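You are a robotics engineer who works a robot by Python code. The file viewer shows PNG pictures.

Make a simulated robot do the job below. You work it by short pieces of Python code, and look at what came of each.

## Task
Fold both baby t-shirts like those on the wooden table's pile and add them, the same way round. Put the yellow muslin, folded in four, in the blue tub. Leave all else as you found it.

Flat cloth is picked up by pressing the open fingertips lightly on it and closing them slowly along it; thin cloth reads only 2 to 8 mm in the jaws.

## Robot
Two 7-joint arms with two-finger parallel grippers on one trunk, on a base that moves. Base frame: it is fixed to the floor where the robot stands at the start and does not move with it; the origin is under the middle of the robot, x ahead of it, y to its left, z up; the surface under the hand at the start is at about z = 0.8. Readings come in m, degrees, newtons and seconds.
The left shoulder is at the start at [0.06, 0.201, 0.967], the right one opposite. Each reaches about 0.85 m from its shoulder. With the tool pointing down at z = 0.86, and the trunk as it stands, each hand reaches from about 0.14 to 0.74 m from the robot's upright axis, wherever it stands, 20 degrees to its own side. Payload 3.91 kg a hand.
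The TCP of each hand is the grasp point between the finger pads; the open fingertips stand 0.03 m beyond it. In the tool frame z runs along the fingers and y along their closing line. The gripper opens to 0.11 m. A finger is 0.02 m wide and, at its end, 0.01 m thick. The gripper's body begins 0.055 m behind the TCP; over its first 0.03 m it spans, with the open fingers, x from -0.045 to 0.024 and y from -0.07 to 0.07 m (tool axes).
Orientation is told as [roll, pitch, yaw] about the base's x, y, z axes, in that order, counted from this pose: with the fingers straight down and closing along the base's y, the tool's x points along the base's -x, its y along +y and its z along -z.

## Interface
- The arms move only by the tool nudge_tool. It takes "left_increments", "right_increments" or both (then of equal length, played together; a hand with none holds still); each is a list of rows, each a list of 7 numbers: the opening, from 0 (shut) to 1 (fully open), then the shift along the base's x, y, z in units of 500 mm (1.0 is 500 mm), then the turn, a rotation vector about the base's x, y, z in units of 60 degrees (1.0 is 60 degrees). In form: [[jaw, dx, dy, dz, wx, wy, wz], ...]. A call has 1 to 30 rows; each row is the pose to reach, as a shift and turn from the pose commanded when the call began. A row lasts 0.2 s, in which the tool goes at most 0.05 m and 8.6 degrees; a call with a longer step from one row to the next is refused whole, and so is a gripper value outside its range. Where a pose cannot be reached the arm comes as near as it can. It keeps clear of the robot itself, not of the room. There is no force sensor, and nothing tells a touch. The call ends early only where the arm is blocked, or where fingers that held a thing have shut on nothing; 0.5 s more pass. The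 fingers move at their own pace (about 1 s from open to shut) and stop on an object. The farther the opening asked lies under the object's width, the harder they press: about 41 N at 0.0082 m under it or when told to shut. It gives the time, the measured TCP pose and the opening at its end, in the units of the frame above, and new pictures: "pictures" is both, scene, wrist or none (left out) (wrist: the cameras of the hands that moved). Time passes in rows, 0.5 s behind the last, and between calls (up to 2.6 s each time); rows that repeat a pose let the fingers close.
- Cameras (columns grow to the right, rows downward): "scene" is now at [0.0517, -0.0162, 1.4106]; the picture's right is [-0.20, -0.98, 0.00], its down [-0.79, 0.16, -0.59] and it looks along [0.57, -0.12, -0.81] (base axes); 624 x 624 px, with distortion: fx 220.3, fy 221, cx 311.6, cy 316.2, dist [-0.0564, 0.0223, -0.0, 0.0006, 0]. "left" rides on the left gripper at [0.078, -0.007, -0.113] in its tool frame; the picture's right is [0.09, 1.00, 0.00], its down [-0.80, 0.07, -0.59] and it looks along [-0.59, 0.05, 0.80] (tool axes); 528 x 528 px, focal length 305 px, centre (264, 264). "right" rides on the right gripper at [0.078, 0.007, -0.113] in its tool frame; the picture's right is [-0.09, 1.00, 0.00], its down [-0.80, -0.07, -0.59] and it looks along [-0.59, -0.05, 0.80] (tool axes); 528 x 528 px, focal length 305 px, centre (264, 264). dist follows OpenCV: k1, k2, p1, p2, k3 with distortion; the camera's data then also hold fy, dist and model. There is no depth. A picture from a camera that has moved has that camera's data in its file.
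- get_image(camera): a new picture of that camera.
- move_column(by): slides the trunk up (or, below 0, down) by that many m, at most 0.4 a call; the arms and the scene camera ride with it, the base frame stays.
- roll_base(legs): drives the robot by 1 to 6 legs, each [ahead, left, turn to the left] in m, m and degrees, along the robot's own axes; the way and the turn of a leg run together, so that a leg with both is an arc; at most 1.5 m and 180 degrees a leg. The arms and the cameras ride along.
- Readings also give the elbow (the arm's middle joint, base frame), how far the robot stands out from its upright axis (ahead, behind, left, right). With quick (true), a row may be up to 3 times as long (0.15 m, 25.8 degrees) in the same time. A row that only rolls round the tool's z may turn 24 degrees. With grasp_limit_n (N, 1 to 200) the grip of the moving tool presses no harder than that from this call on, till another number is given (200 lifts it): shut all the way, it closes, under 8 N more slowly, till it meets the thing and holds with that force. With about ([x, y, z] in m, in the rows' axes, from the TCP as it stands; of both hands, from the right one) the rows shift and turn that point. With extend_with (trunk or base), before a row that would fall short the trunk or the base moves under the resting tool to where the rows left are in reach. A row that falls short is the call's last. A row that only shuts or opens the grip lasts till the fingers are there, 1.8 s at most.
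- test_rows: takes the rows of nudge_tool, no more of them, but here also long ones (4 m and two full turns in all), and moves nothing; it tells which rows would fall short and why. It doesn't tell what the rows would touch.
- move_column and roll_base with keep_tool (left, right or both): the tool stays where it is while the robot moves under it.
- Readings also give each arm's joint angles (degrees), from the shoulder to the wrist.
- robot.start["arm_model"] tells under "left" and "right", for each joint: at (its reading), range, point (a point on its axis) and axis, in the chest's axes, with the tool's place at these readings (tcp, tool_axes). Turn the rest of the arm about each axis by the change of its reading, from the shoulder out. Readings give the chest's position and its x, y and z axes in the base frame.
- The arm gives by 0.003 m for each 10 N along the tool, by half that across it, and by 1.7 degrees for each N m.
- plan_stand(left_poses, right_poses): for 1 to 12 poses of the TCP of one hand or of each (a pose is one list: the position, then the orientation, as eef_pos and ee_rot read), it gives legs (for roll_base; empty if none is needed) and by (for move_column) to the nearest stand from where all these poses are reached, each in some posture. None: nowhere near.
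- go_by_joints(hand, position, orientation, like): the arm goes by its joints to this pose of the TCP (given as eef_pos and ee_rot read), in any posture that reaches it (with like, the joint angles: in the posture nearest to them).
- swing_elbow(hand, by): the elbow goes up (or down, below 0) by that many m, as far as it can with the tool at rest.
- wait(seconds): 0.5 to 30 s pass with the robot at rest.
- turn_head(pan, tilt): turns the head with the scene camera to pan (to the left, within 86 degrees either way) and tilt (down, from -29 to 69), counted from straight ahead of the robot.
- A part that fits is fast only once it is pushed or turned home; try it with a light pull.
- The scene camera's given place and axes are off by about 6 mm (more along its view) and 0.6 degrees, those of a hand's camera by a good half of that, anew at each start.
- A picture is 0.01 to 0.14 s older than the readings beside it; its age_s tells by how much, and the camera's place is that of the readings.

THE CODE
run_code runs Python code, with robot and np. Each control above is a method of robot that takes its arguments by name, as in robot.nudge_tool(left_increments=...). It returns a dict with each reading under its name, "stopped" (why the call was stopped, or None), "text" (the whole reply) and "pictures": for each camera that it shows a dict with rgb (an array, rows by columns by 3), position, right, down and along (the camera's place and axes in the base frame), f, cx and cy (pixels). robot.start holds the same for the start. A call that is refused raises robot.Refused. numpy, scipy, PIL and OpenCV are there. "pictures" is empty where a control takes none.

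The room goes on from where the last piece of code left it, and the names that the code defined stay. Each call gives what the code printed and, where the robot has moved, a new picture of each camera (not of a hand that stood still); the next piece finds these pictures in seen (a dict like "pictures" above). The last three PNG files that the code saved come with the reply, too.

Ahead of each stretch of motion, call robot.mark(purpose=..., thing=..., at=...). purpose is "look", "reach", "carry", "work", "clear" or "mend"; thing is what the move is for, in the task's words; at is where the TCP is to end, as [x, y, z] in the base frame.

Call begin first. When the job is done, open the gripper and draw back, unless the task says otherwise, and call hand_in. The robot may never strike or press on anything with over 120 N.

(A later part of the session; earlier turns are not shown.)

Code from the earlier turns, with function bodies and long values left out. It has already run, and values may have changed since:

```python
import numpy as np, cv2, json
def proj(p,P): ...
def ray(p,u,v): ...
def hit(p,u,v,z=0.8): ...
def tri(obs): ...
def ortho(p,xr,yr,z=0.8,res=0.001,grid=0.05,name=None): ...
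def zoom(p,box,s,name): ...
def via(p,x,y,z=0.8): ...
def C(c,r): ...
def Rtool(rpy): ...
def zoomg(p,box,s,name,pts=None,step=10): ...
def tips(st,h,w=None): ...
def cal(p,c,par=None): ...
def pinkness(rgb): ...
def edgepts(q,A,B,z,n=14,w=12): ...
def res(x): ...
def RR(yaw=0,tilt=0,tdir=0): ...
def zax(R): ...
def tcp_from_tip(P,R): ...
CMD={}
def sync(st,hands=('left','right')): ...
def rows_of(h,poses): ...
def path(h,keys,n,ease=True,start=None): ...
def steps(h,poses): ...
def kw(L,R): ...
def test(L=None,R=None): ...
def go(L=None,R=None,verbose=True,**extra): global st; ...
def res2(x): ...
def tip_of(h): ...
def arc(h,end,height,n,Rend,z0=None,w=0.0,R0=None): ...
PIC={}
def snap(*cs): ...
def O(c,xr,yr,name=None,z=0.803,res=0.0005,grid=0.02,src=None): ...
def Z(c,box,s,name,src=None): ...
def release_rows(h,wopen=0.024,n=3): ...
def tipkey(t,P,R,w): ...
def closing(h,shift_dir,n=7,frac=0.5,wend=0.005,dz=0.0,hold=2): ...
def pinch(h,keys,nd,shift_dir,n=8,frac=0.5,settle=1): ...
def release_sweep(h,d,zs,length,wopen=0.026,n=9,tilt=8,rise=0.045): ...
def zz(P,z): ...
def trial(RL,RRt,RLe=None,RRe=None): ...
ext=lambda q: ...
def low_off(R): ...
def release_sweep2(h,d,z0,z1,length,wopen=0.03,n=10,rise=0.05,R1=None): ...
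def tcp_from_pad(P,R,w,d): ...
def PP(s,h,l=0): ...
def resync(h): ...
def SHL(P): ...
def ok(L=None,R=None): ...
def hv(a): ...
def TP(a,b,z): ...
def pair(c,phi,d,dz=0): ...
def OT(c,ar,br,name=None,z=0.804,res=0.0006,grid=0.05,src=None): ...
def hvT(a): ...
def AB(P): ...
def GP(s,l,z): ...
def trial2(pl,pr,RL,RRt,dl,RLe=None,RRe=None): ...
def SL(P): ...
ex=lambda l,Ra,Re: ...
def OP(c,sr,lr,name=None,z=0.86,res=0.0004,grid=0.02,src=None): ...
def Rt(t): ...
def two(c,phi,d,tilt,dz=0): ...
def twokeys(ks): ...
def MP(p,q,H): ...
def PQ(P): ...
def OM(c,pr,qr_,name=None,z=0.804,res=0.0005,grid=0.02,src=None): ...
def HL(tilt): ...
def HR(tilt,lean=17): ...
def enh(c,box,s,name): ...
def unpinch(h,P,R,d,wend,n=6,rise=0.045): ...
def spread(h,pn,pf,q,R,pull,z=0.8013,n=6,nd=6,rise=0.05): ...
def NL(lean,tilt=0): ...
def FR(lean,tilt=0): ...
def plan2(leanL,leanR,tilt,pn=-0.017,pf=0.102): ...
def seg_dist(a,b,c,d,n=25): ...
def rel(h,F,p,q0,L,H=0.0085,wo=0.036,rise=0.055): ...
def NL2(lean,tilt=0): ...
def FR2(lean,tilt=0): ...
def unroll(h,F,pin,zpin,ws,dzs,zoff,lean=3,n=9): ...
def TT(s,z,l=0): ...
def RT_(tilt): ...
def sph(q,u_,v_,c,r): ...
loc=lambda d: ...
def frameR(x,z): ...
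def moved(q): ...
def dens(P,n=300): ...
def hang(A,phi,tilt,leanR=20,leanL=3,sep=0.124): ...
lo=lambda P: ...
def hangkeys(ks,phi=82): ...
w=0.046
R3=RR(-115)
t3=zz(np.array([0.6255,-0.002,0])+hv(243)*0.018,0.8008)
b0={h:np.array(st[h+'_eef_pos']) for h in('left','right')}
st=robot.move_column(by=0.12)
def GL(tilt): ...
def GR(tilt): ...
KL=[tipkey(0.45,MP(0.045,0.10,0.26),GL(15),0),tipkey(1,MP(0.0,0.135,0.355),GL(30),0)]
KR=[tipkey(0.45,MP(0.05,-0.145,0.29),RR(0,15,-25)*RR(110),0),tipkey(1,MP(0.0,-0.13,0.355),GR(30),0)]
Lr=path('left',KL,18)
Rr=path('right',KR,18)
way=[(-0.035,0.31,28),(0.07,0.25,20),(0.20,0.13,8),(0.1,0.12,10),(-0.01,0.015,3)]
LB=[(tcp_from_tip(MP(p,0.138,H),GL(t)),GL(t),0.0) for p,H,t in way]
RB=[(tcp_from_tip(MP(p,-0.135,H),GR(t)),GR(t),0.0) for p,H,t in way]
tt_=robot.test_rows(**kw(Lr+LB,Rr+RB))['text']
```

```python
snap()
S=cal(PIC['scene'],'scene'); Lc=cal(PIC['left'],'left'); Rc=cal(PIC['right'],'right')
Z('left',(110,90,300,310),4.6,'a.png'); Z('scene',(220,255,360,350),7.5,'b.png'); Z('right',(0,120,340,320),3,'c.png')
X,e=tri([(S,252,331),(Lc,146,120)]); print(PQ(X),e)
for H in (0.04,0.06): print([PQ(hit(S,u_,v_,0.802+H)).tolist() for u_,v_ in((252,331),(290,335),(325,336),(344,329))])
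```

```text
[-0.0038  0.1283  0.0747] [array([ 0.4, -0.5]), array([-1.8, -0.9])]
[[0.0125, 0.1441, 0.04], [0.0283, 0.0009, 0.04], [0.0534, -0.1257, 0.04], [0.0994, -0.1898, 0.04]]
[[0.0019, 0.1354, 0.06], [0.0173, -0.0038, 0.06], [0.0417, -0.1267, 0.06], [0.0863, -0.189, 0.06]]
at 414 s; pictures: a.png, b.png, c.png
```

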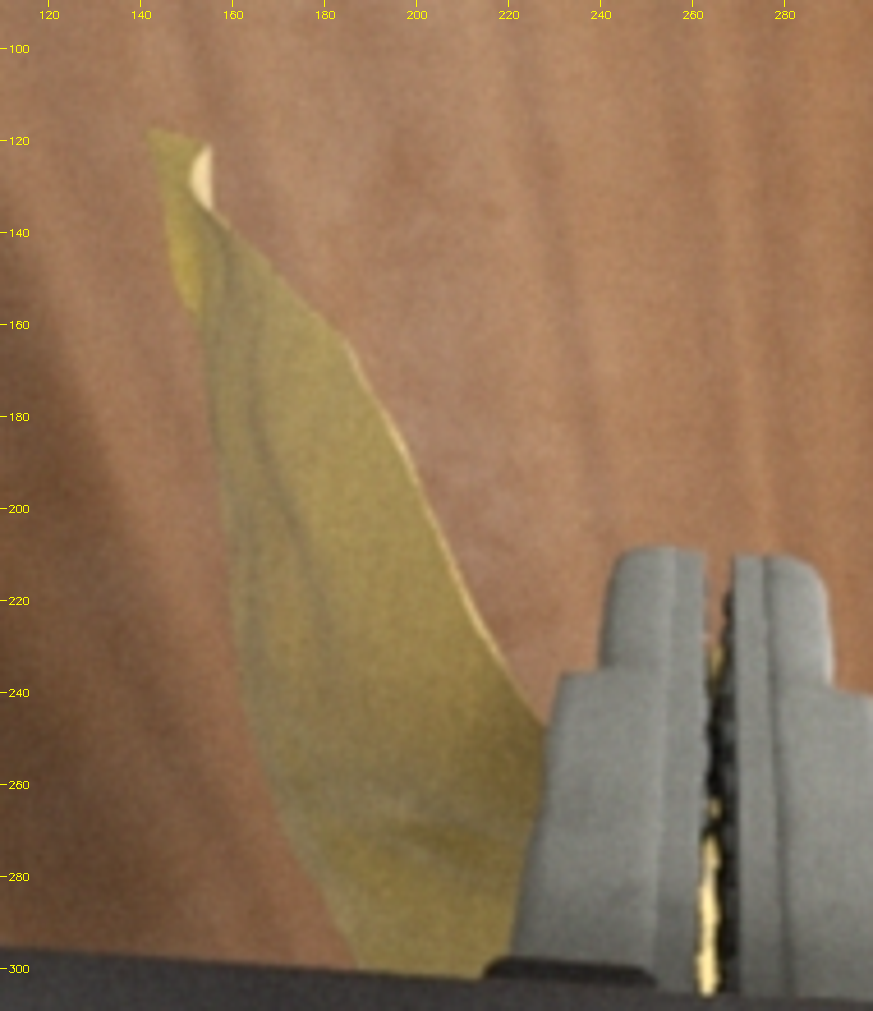

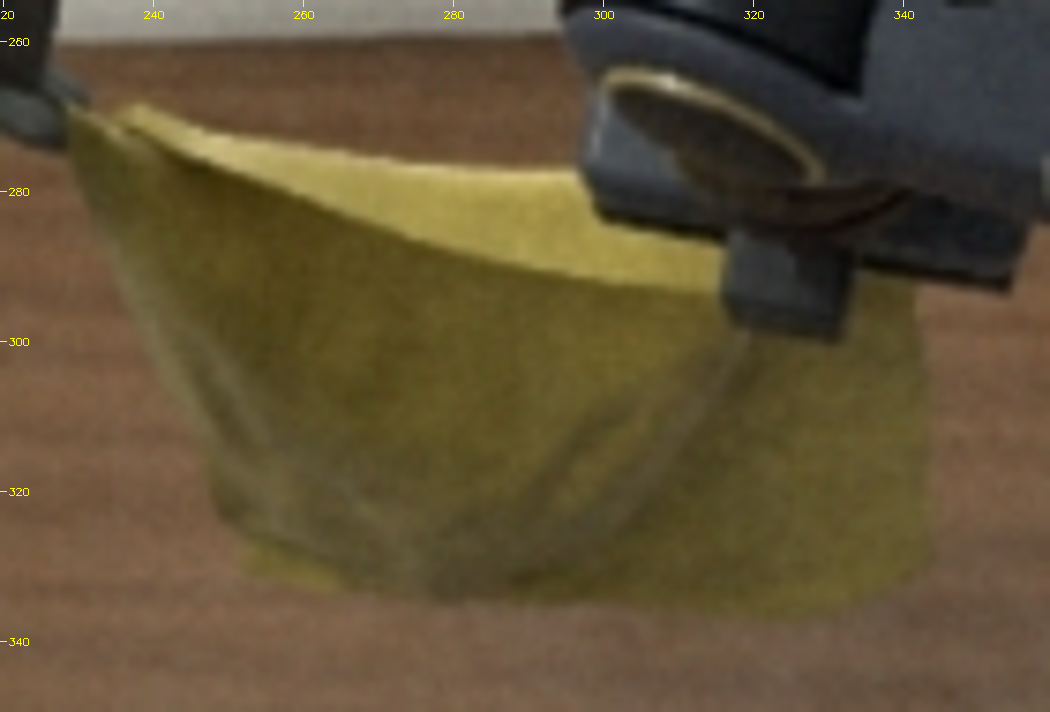

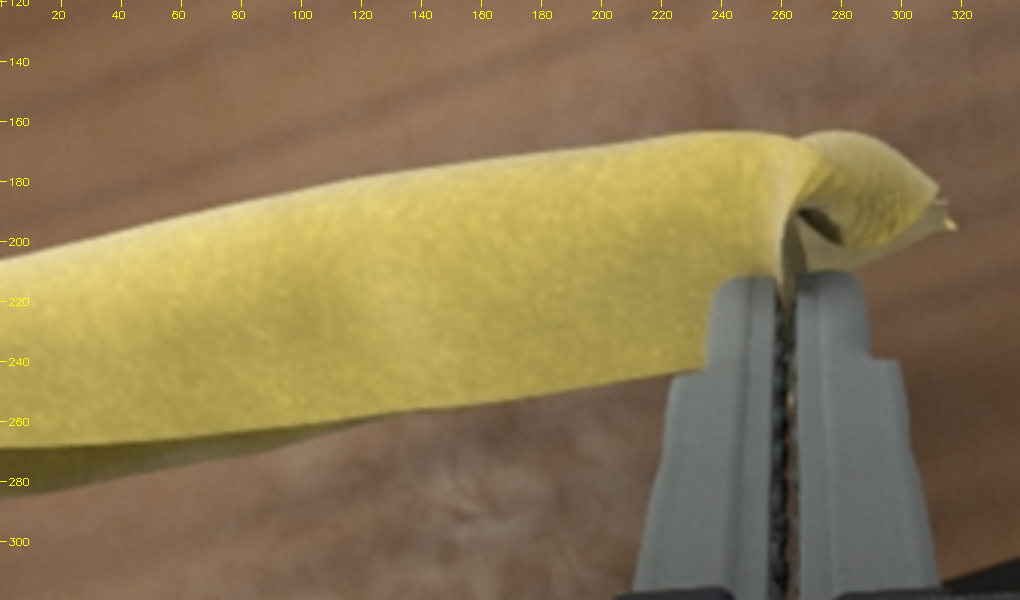

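```python
way=[(0.14,-0.02,0.325,30),(0.28,0.015,0.295,28),(0.45,0.075,0.272,24),(0.68,0.155,0.205,20),(0.88,0.22,0.14,17),(1,0.245,0.112,16)]
KL=[tipkey(t,MP(p,0.138,H),GL(tl),0) for t,p,H,tl in way]
KR=[tipkey(t,MP(p-0.014,-0.136,H+0.006),GR(tl),0) for t,p,H,tl in way]
Lr=path('left',KL,24); Rr=path('right',KR,24)
if ok(Lr,Rr):
    robot.mark(purpose='work',thing='yellow muslin (lay the lower half)',at=[float(x) for x in Rr[-1][0]])
    go(Lr,Rr)
    snap()
    Z('scene',(220,240,400,380),5.8,'a.png')
    OM('scene',(-0.08,0.3),(-0.22,0.22),name='b.png')
```

```text
left pos [0.7967, 0.0039, 0.9427] err mm [-1.4 -1.   0.8] rot [16.3, -0.2, -114.8] w 0.0017 q [-1.6, 81.5, 59.9, 37.1, -79.9, 74.8, -79.3]
right pos [0.6692, -0.2377, 0.9479] err mm [-0.4 -0.2  0. ] rot [-0.1, 15.9, 155.0] w 0.0019 q [-8.9, 41.2, -11.4, 88.2, -30.1, 39.9, -135.1]
at 419 s; pictures: scene, right, left, a.png, b.png
```

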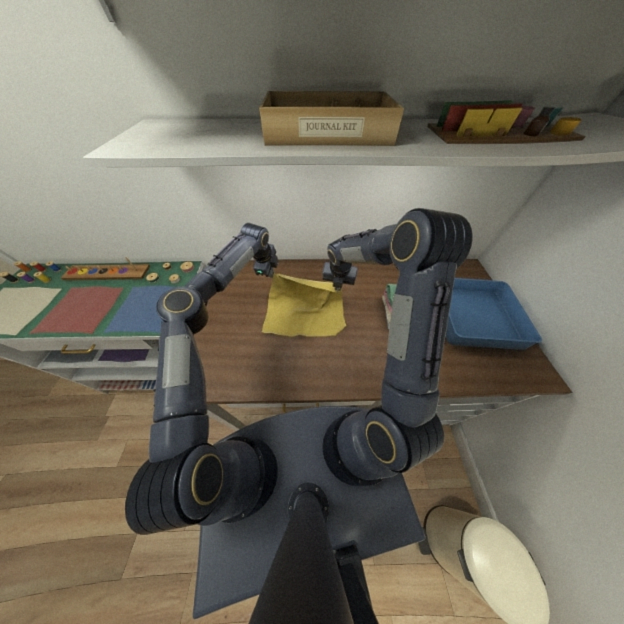

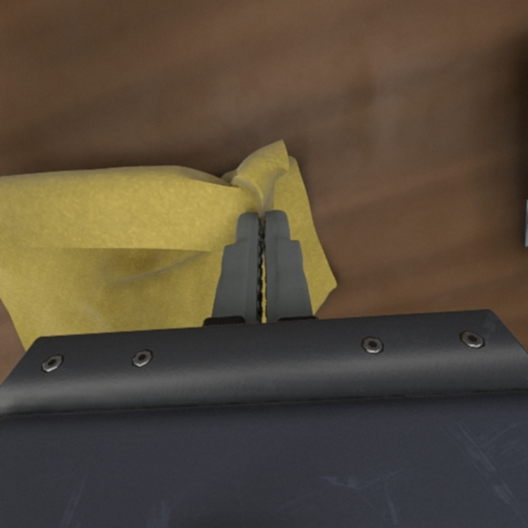

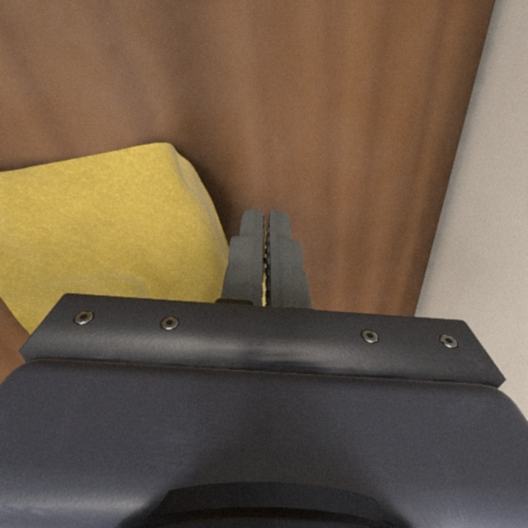

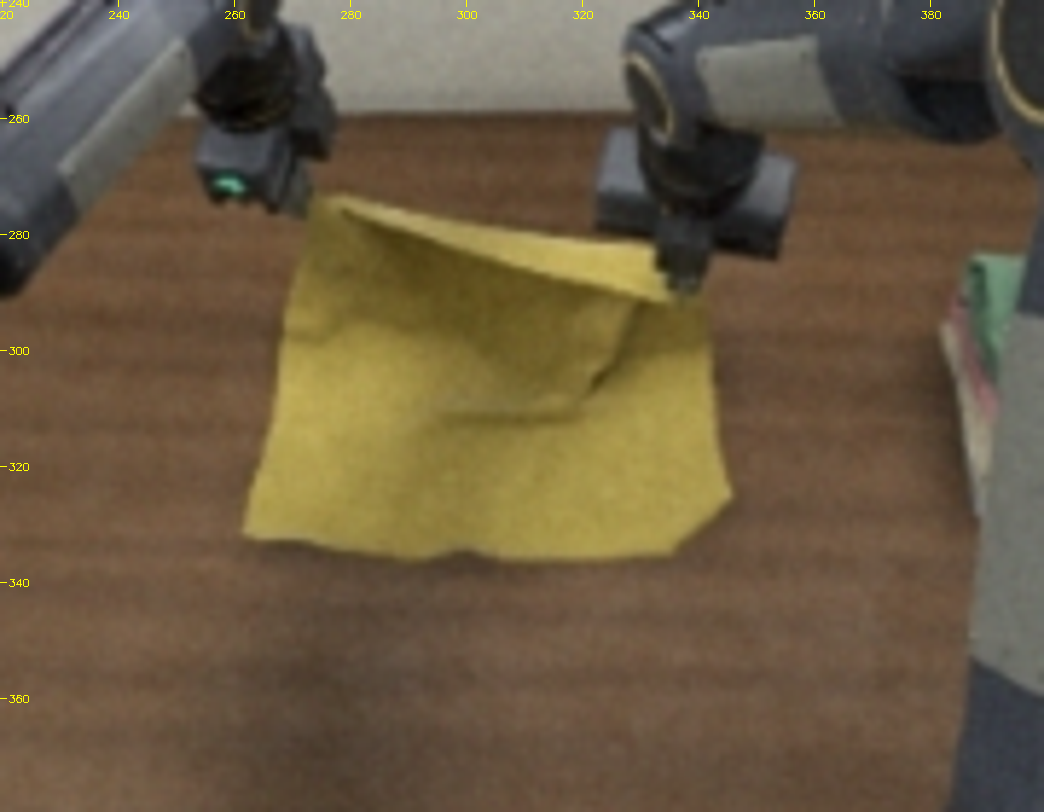

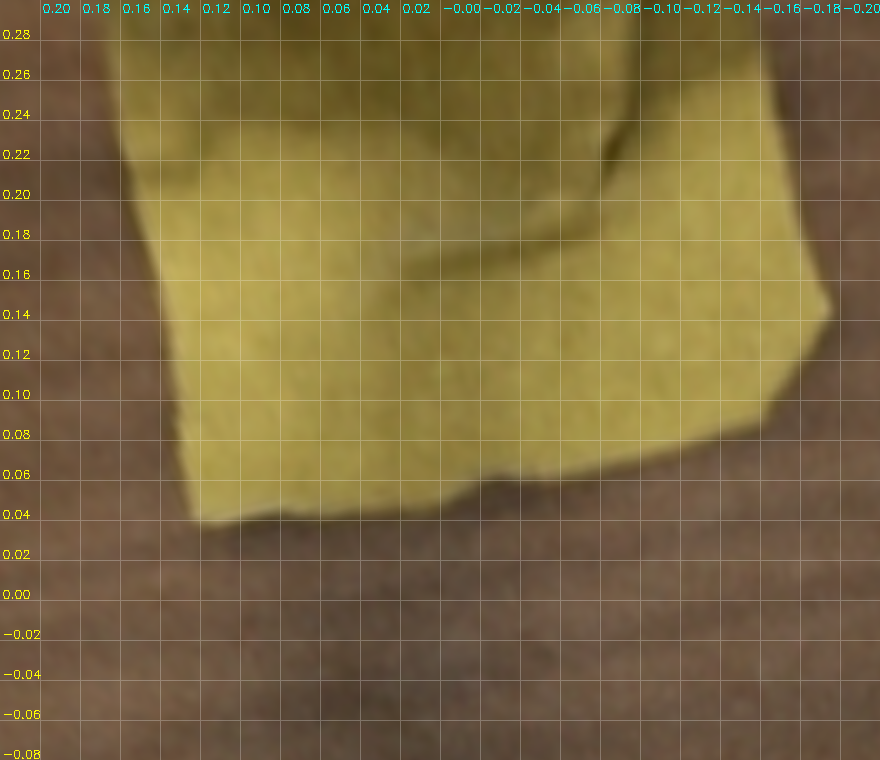

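```python
Z('right',(220,120,360,330),4.8,'a.png'); enh('scene',(255,290,355,345),10,'b.png'); enh('right',(260,200,360,325),8,'c.png')
```

```text
at 419 s; pictures: a.png, b.png, c.png
```

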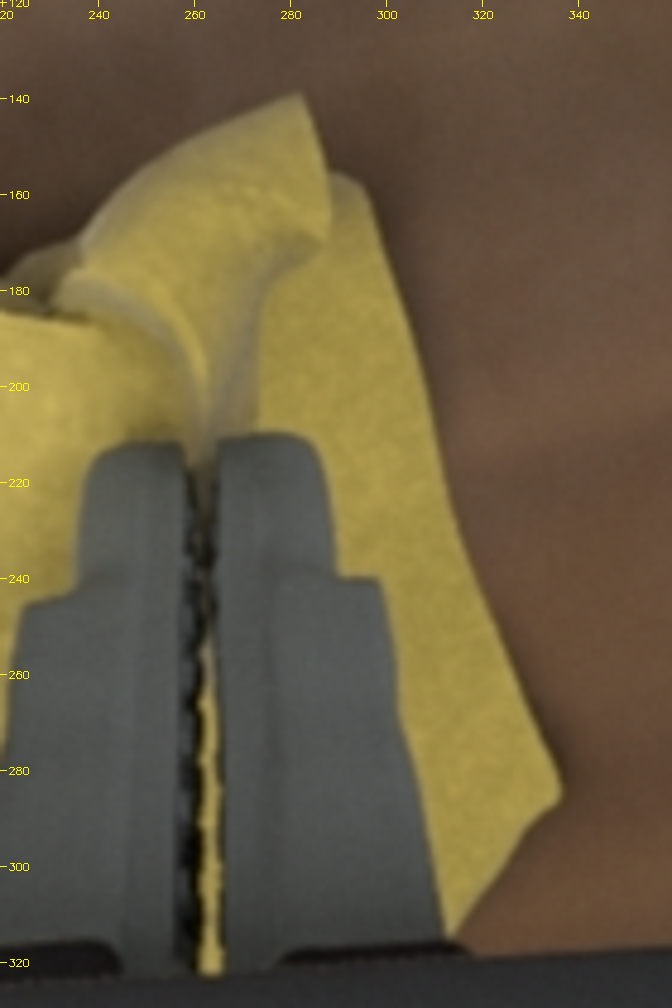

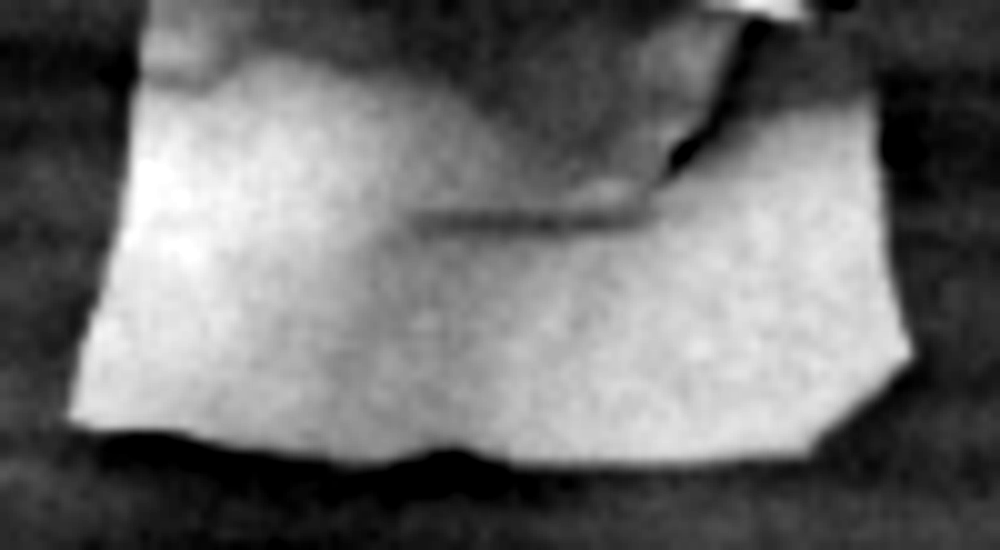

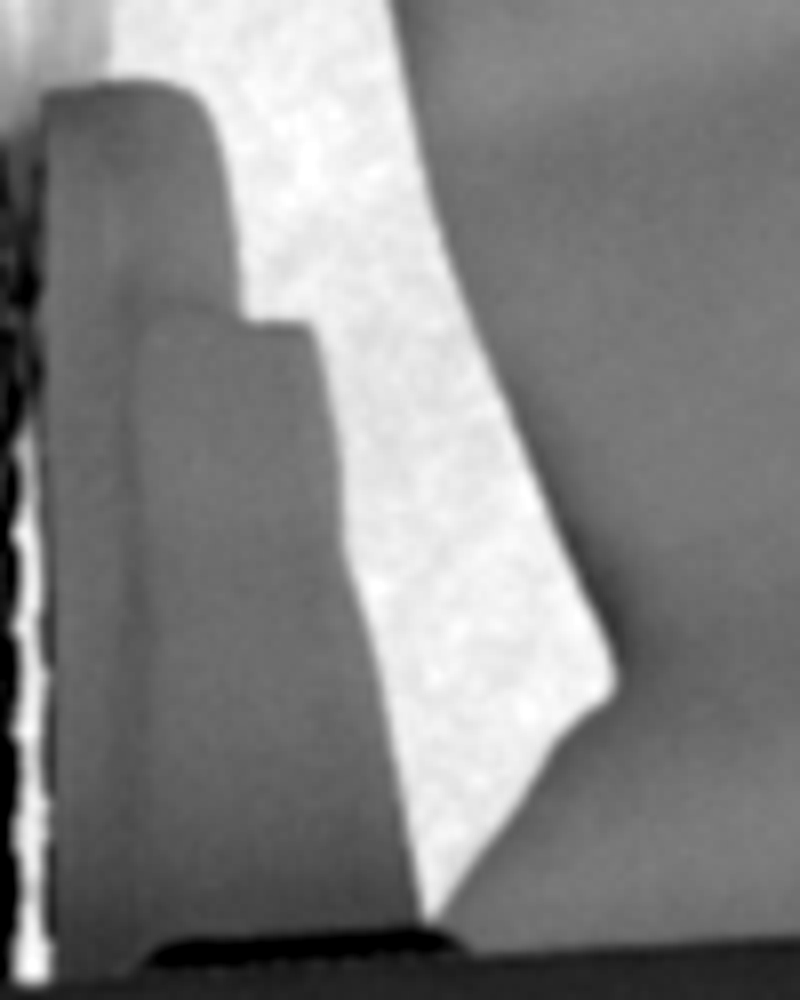

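```python
N0=zz(MP(0.068,-0.039,0),0); MA=-14.6; mu,mv=hv(MA),hv(MA+90)
print(N0,PQ(tip_of('left')),PQ(tip_of('right')))
def GL(tilt): return RR(0,tilt,MA)*RR(MA-90)
def GR(tilt): return RR(0,tilt,MA)*RR(MA+180)
KL=[tipkey(0.25,MP(0.15,0.146,0.135),GL(14),0),tipkey(0.55,MP(0.075,0.15,0.11),GL(12),0),tipkey(0.8,MP(0.025,0.151,0.06),GL(9),0),tipkey(1,MP(0.010,0.151,0.022),GL(6),0)]
KR=[tipkey(0.25,MP(0.125,-0.127,0.13),GR(14),0),tipkey(0.55,MP(0.072,-0.126,0.106),GR(10),0),tipkey(0.8,MP(0.03,-0.126,0.06),GR(5),0),tipkey(1,MP(0.018,-0.126,0.022),GR(2),0)]
Lr=path('left',KL,15); Rr=path('right',KR,15)
if ok(Lr,Rr):
    robot.mark(purpose='work',thing='yellow muslin (first fold)',at=[float(x) for x in Rr[-1][0]])
    go(Lr,Rr)
    snap()
    OM('scene',(-0.06,0.24),(-0.22,0.22),name='a.png')
    OM('left',(-0.06,0.2),(0.0,0.22),name='b.png',res=0.0003)
    OM('right',(-0.06,0.2),(-0.22,0.0),name='c.png',res=0.0003)
```

```text
[ 0.5701 -0.0841  0.    ] [0.206  0.1421 0.112 ] [ 0.1428 -0.1248  0.118 ]
left pos [0.6134, 0.06, 0.8535] err mm [-1.6 -0.3  0.7] rot [5.9, 0.1, -104.8] w 0.0017 q [19.0, 72.6, 54.4, 90.1, -84.5, 70.1, -39.6]
right pos [0.5541, -0.2097, 0.8536] err mm [-0.7  0.6  0.6] rot [0.2, 2.0, 165.2] w 0.0019 q [-4.7, 44.1, -8.8, 105.5, -29.0, 31.3, -142.2]
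at 423 s; pictures: scene, right, left, a.png, b.png, c.png
```

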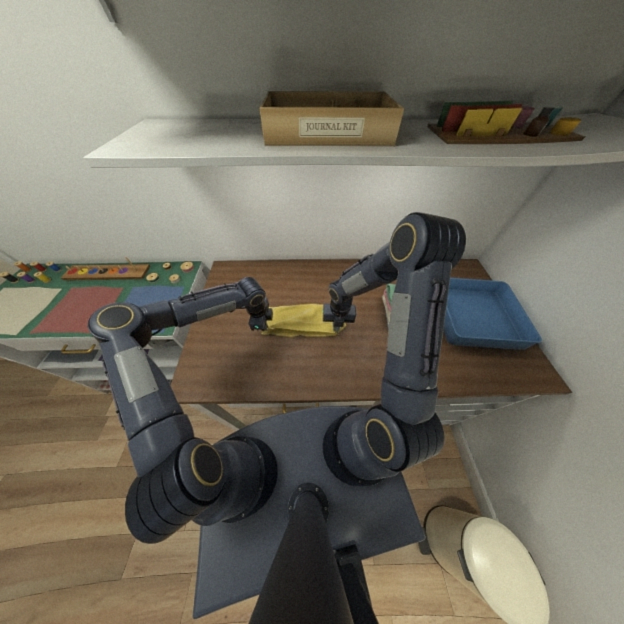

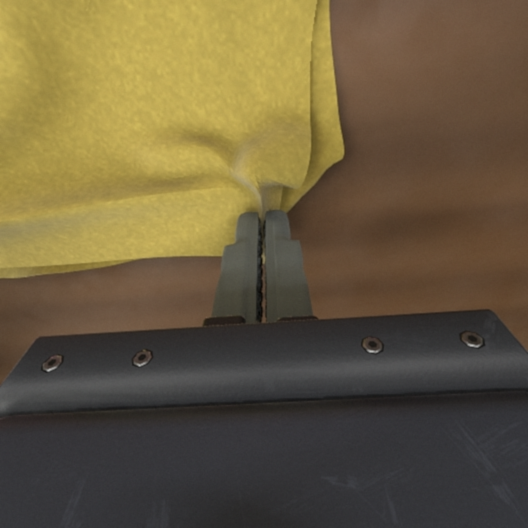

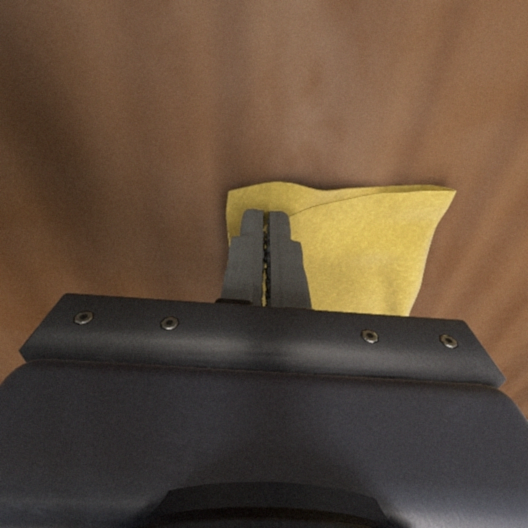

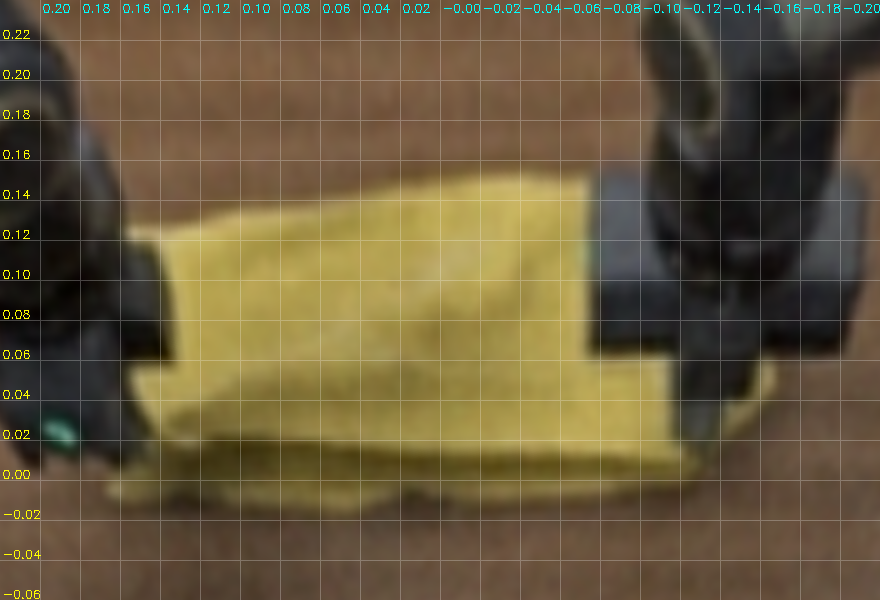

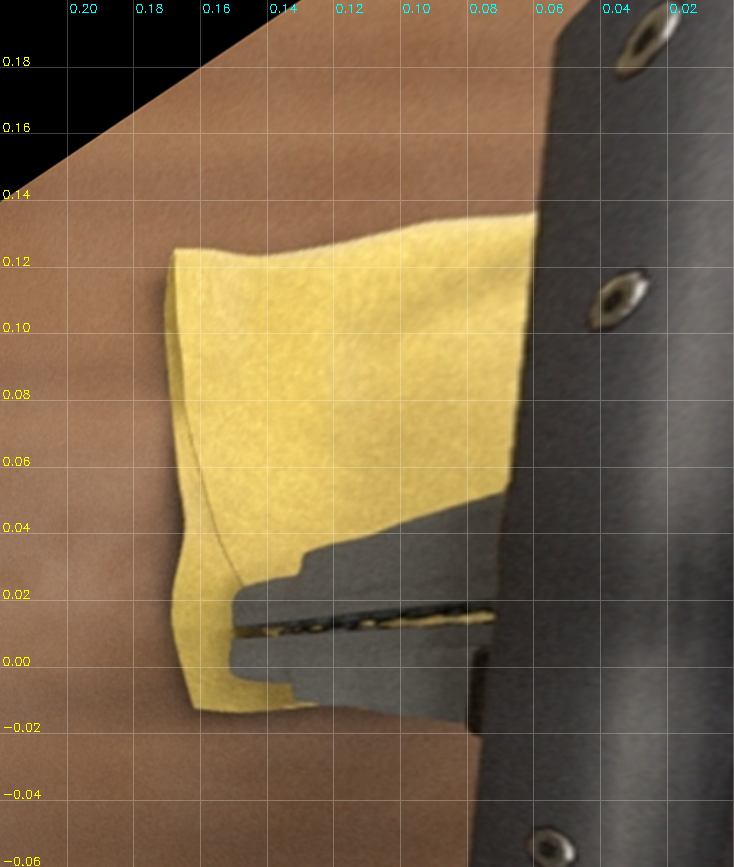

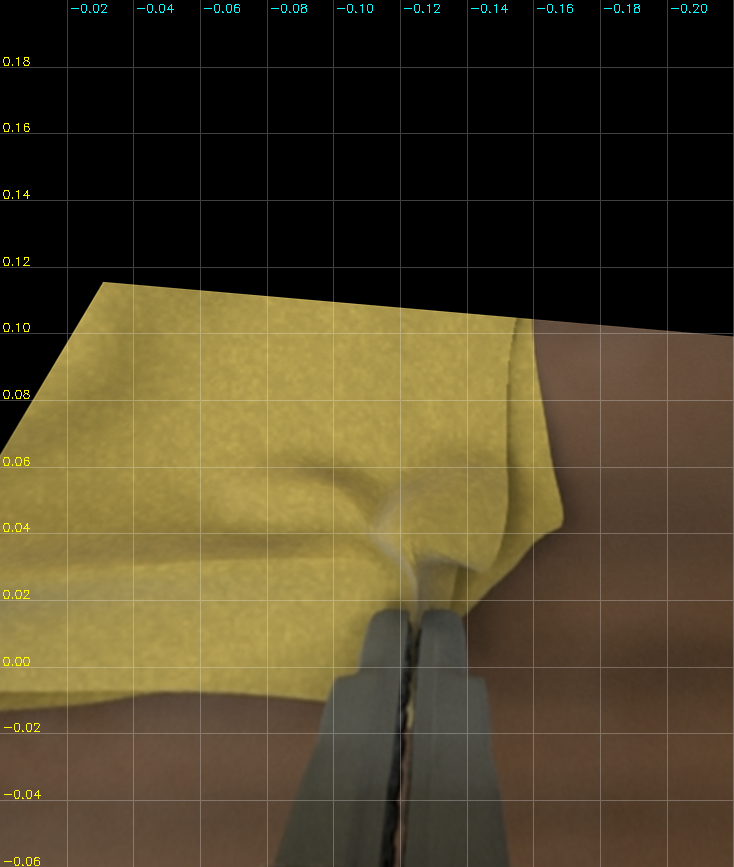

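```python
import inspect
snap('scene','left','right')
OM('scene',(-0.08,0.25),(-0.24,0.24),'s.png',0.804,0.0006)
OM('left',(-0.08,0.25),(-0.05,0.24),'l.png',0.804,0.0004)
OM('right',(-0.08,0.25),(-0.24,0.05),'r.png',0.804,0.0004)
```

```text
at 423 s; pictures: s.png, l.png, r.png
```

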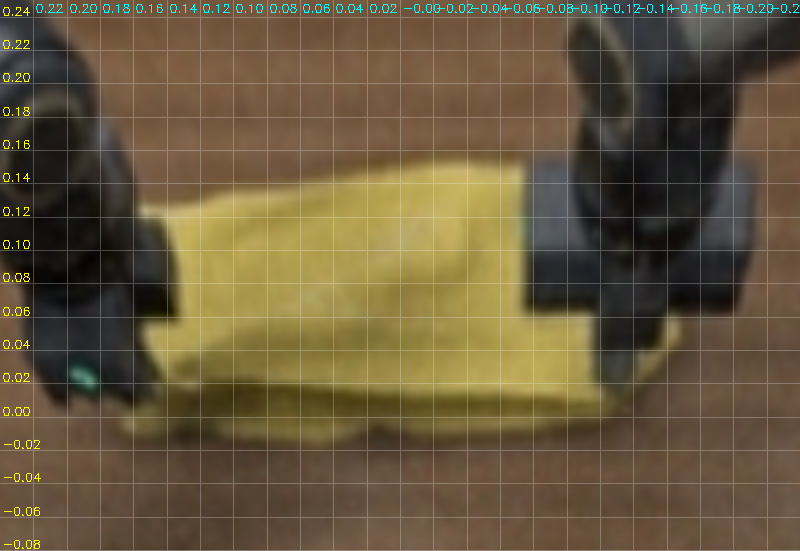

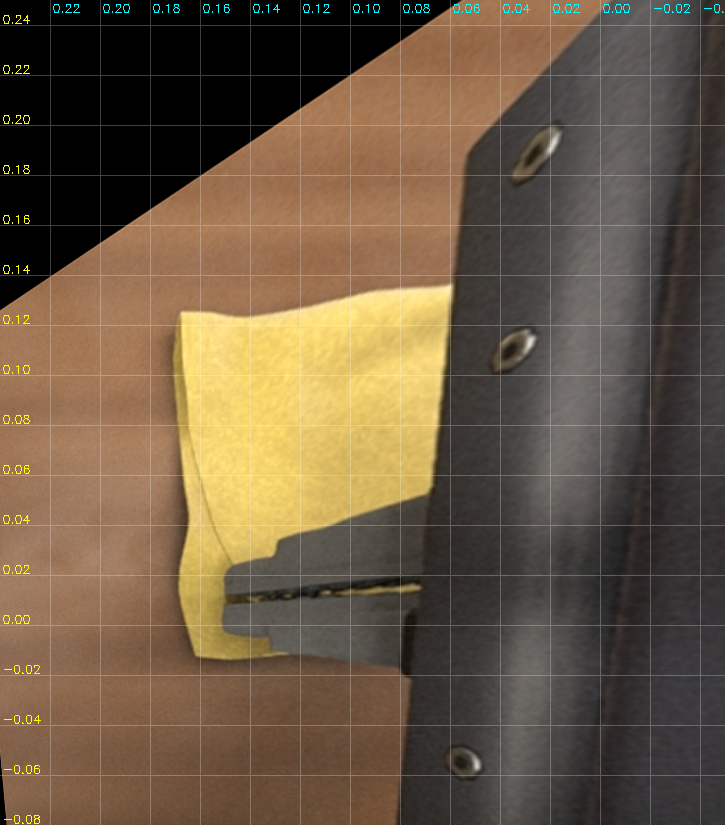

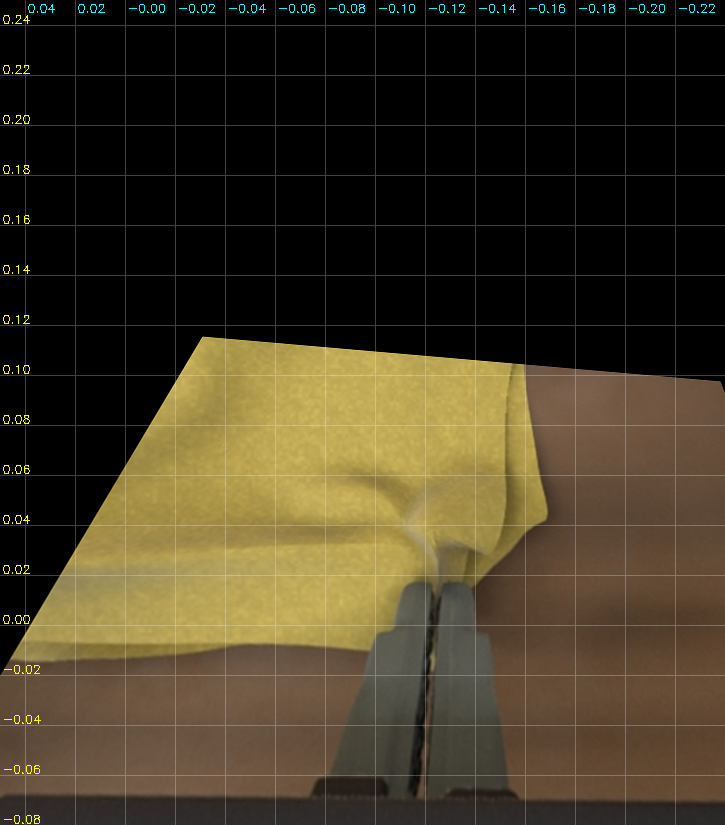

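```python
from PIL import Image
Image.fromarray(PIC['left']['rgb']).resize((1056,1056),Image.LANCZOS).save('l.png')
Image.fromarray(PIC['right']['rgb']).resize((1056,1056),Image.LANCZOS).save('r.png')
Image.fromarray(PIC['scene']['rgb']).resize((1248,1248),Image.LANCZOS).save('s.png')
```

```text
at 423 s; pictures: l.png, r.png, s.png
```

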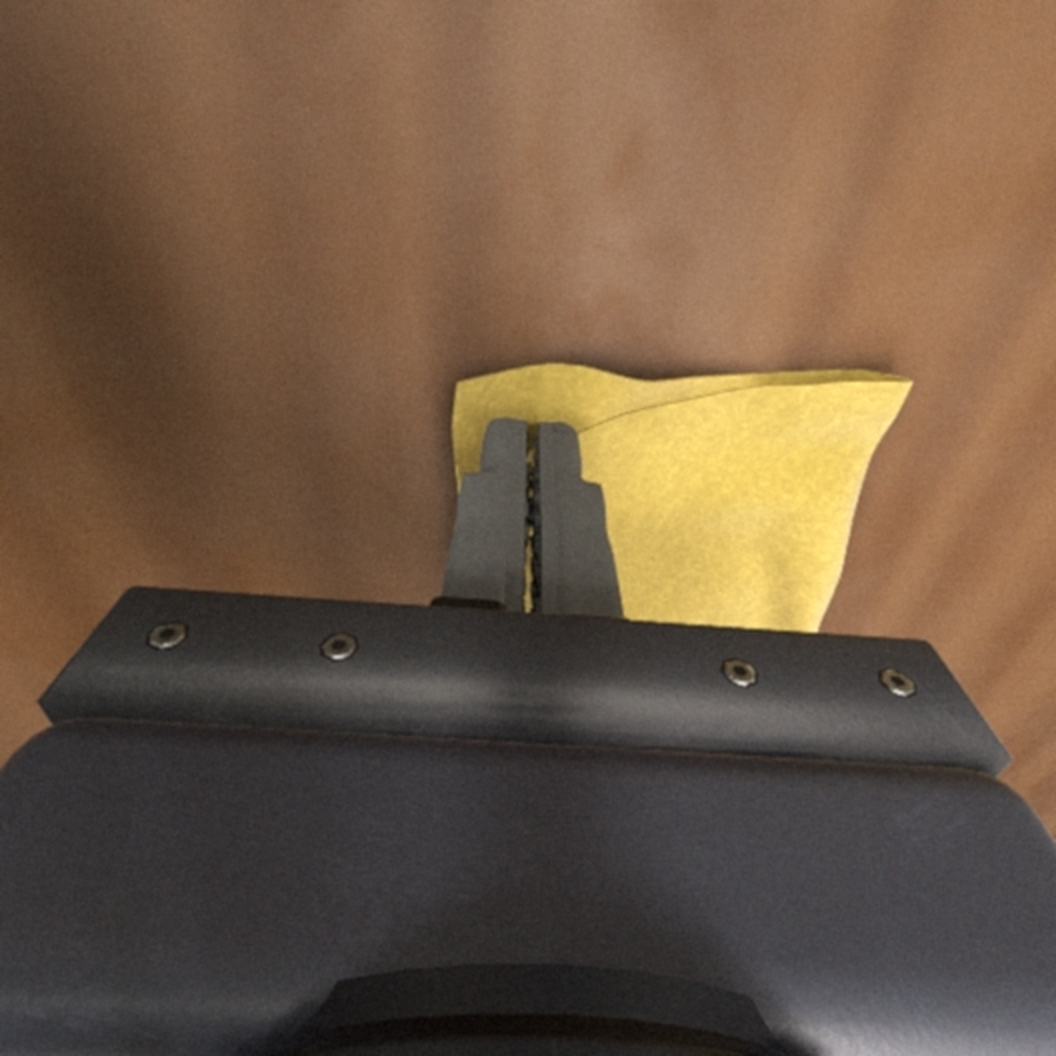

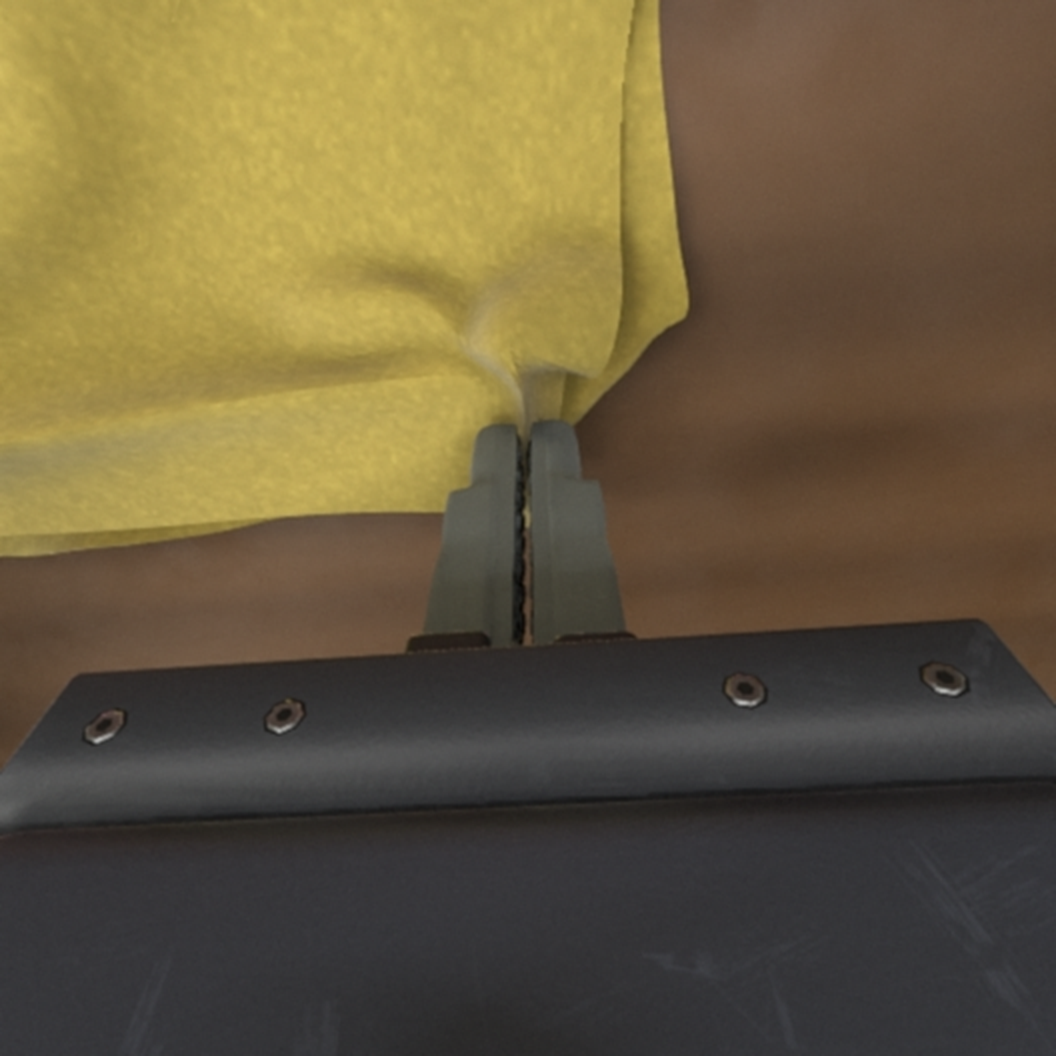

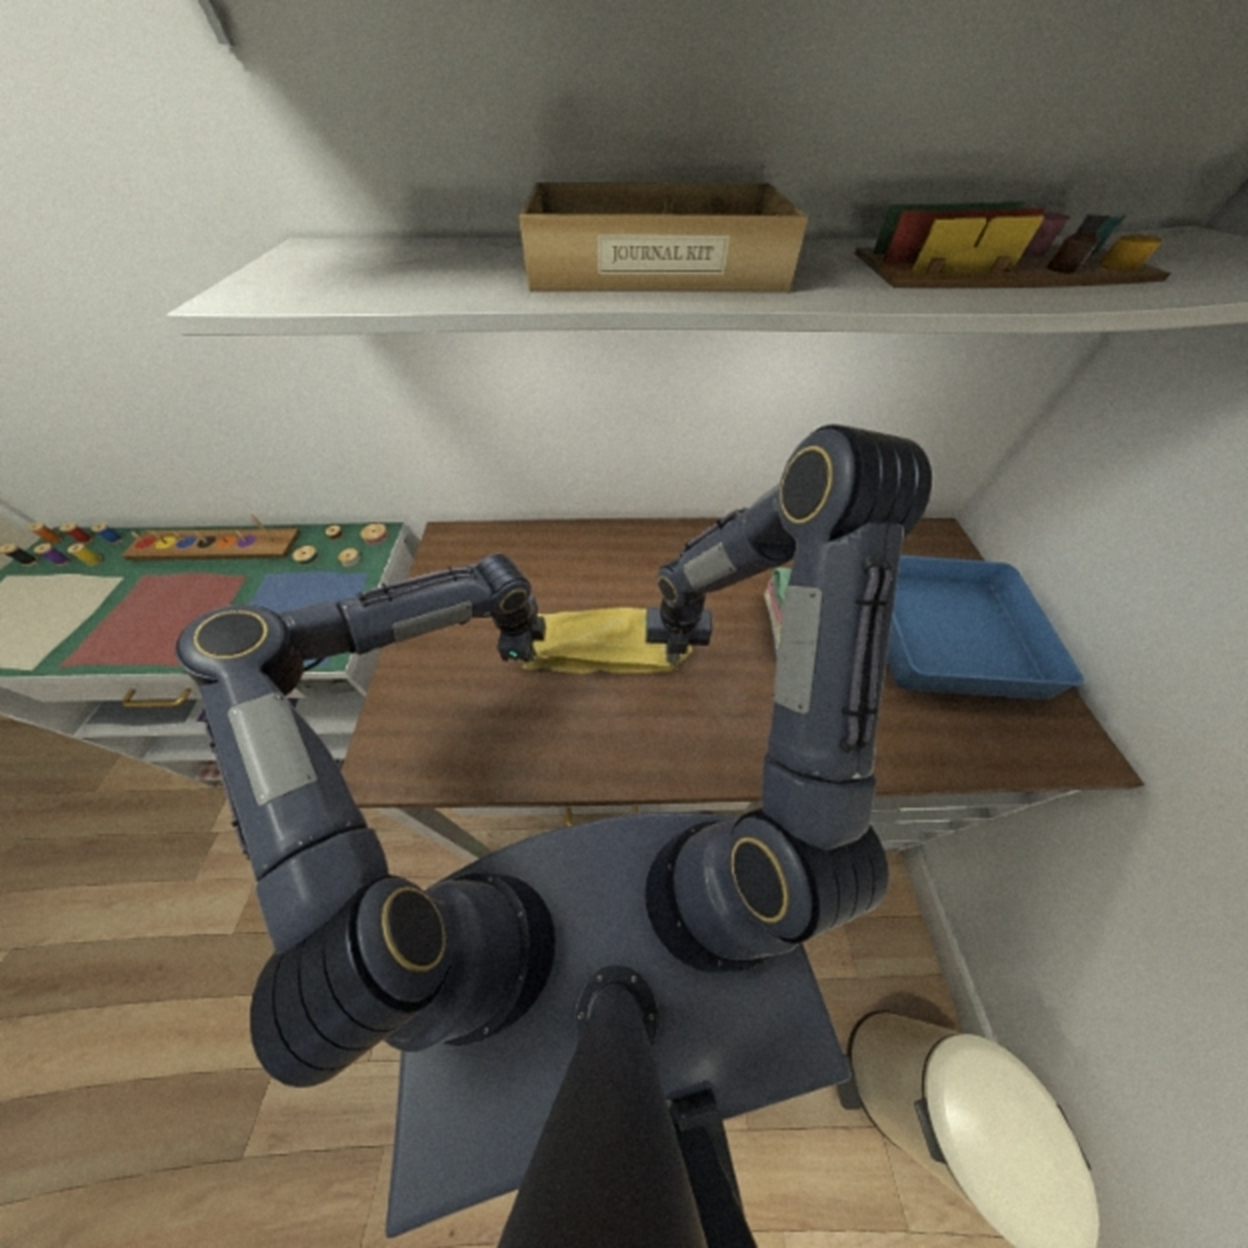

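```python
import os,glob,time
fs=sorted(glob.glob('*.png')+glob.glob('*.npz')+glob.glob('*.pkl'),key=os.path.getmtime)
print(os.getcwd(),[(f,int(time.time()-os.path.getmtime(f))) for f in fs][-30:])
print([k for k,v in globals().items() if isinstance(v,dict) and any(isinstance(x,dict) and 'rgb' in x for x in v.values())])
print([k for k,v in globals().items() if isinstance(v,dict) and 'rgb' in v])
enh('left',(210,165,470,330),4,'l.png')
enh('scene',(250,290,360,350),10,'s.png')
Z('left',(215,170,325,260),9,'r.png')
```

```text
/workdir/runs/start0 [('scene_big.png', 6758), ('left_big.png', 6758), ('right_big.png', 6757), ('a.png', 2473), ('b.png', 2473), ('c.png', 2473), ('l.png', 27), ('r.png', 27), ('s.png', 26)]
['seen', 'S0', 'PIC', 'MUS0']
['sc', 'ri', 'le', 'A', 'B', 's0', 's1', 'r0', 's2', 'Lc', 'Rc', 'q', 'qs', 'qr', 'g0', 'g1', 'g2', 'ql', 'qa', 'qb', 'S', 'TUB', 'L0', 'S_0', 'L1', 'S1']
at 423 s; pictures: l.png, s.png, r.png
```

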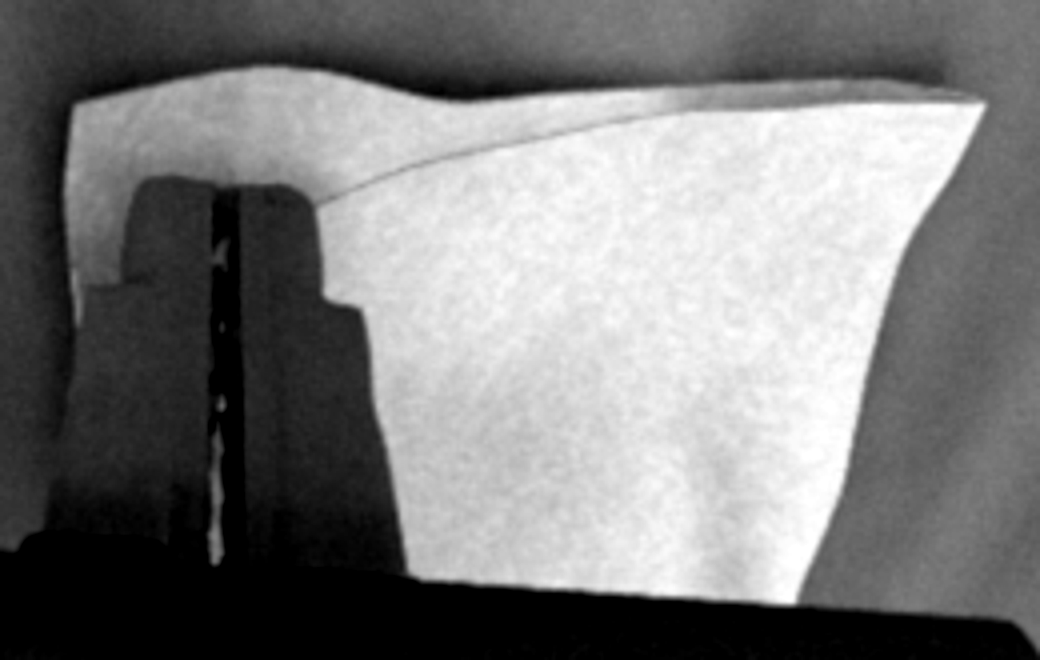

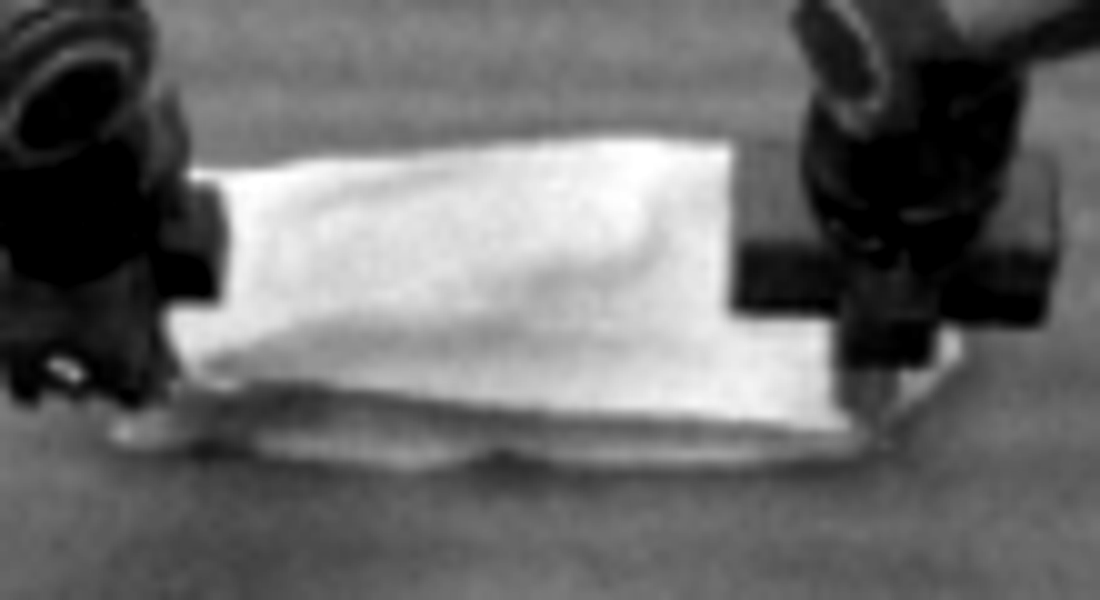

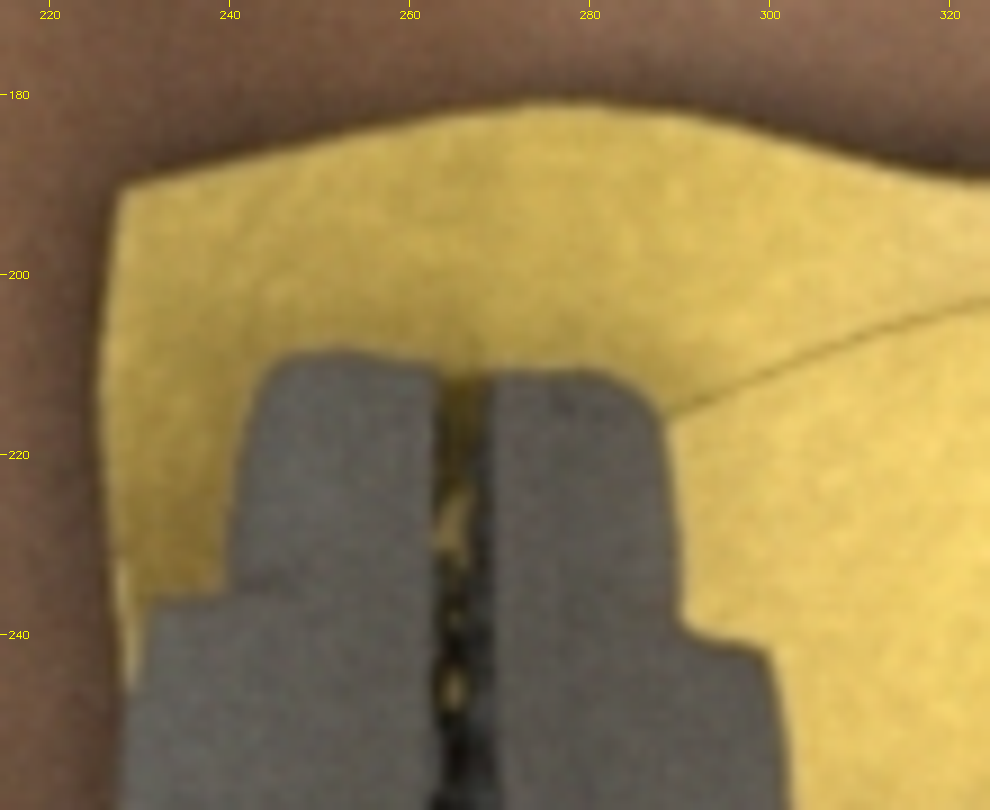

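```python
ims=[]
for k in ['L0','L1','S_0','S1','S','qa','qb','ql']:
    v=globals()[k]; im=Image.fromarray(v['rgb']); print(k,im.size,np.round(v['position'],3))
    if im.width==624: im=im.crop((200,200,420,420))
    ims.append(im.resize((440,440),Image.LANCZOS))
W=Image.new('RGB',(1760,880))
for i,im in enumerate(ims): W.paste(im,((i%4)*440,(i//4)*440))
W.save('s.png')
```

```text
L0 (528, 528) [0.832 0.109 0.993]
L1 (528, 528) [0.513 0.113 1.038]
S_0 (624, 624) [0.369 0.274 1.444]
S1 (624, 624) [ 0.132 -0.015  1.424]
S (624, 624) [ 0.131 -0.015  1.544]
qa (528, 528) [ 0.547 -0.216  1.051]
qb (528, 528) [0.659 0.096 1.075]
ql (528, 528) [0.451 0.299 1.05 ]
at 423 s; pictures: s.png
```

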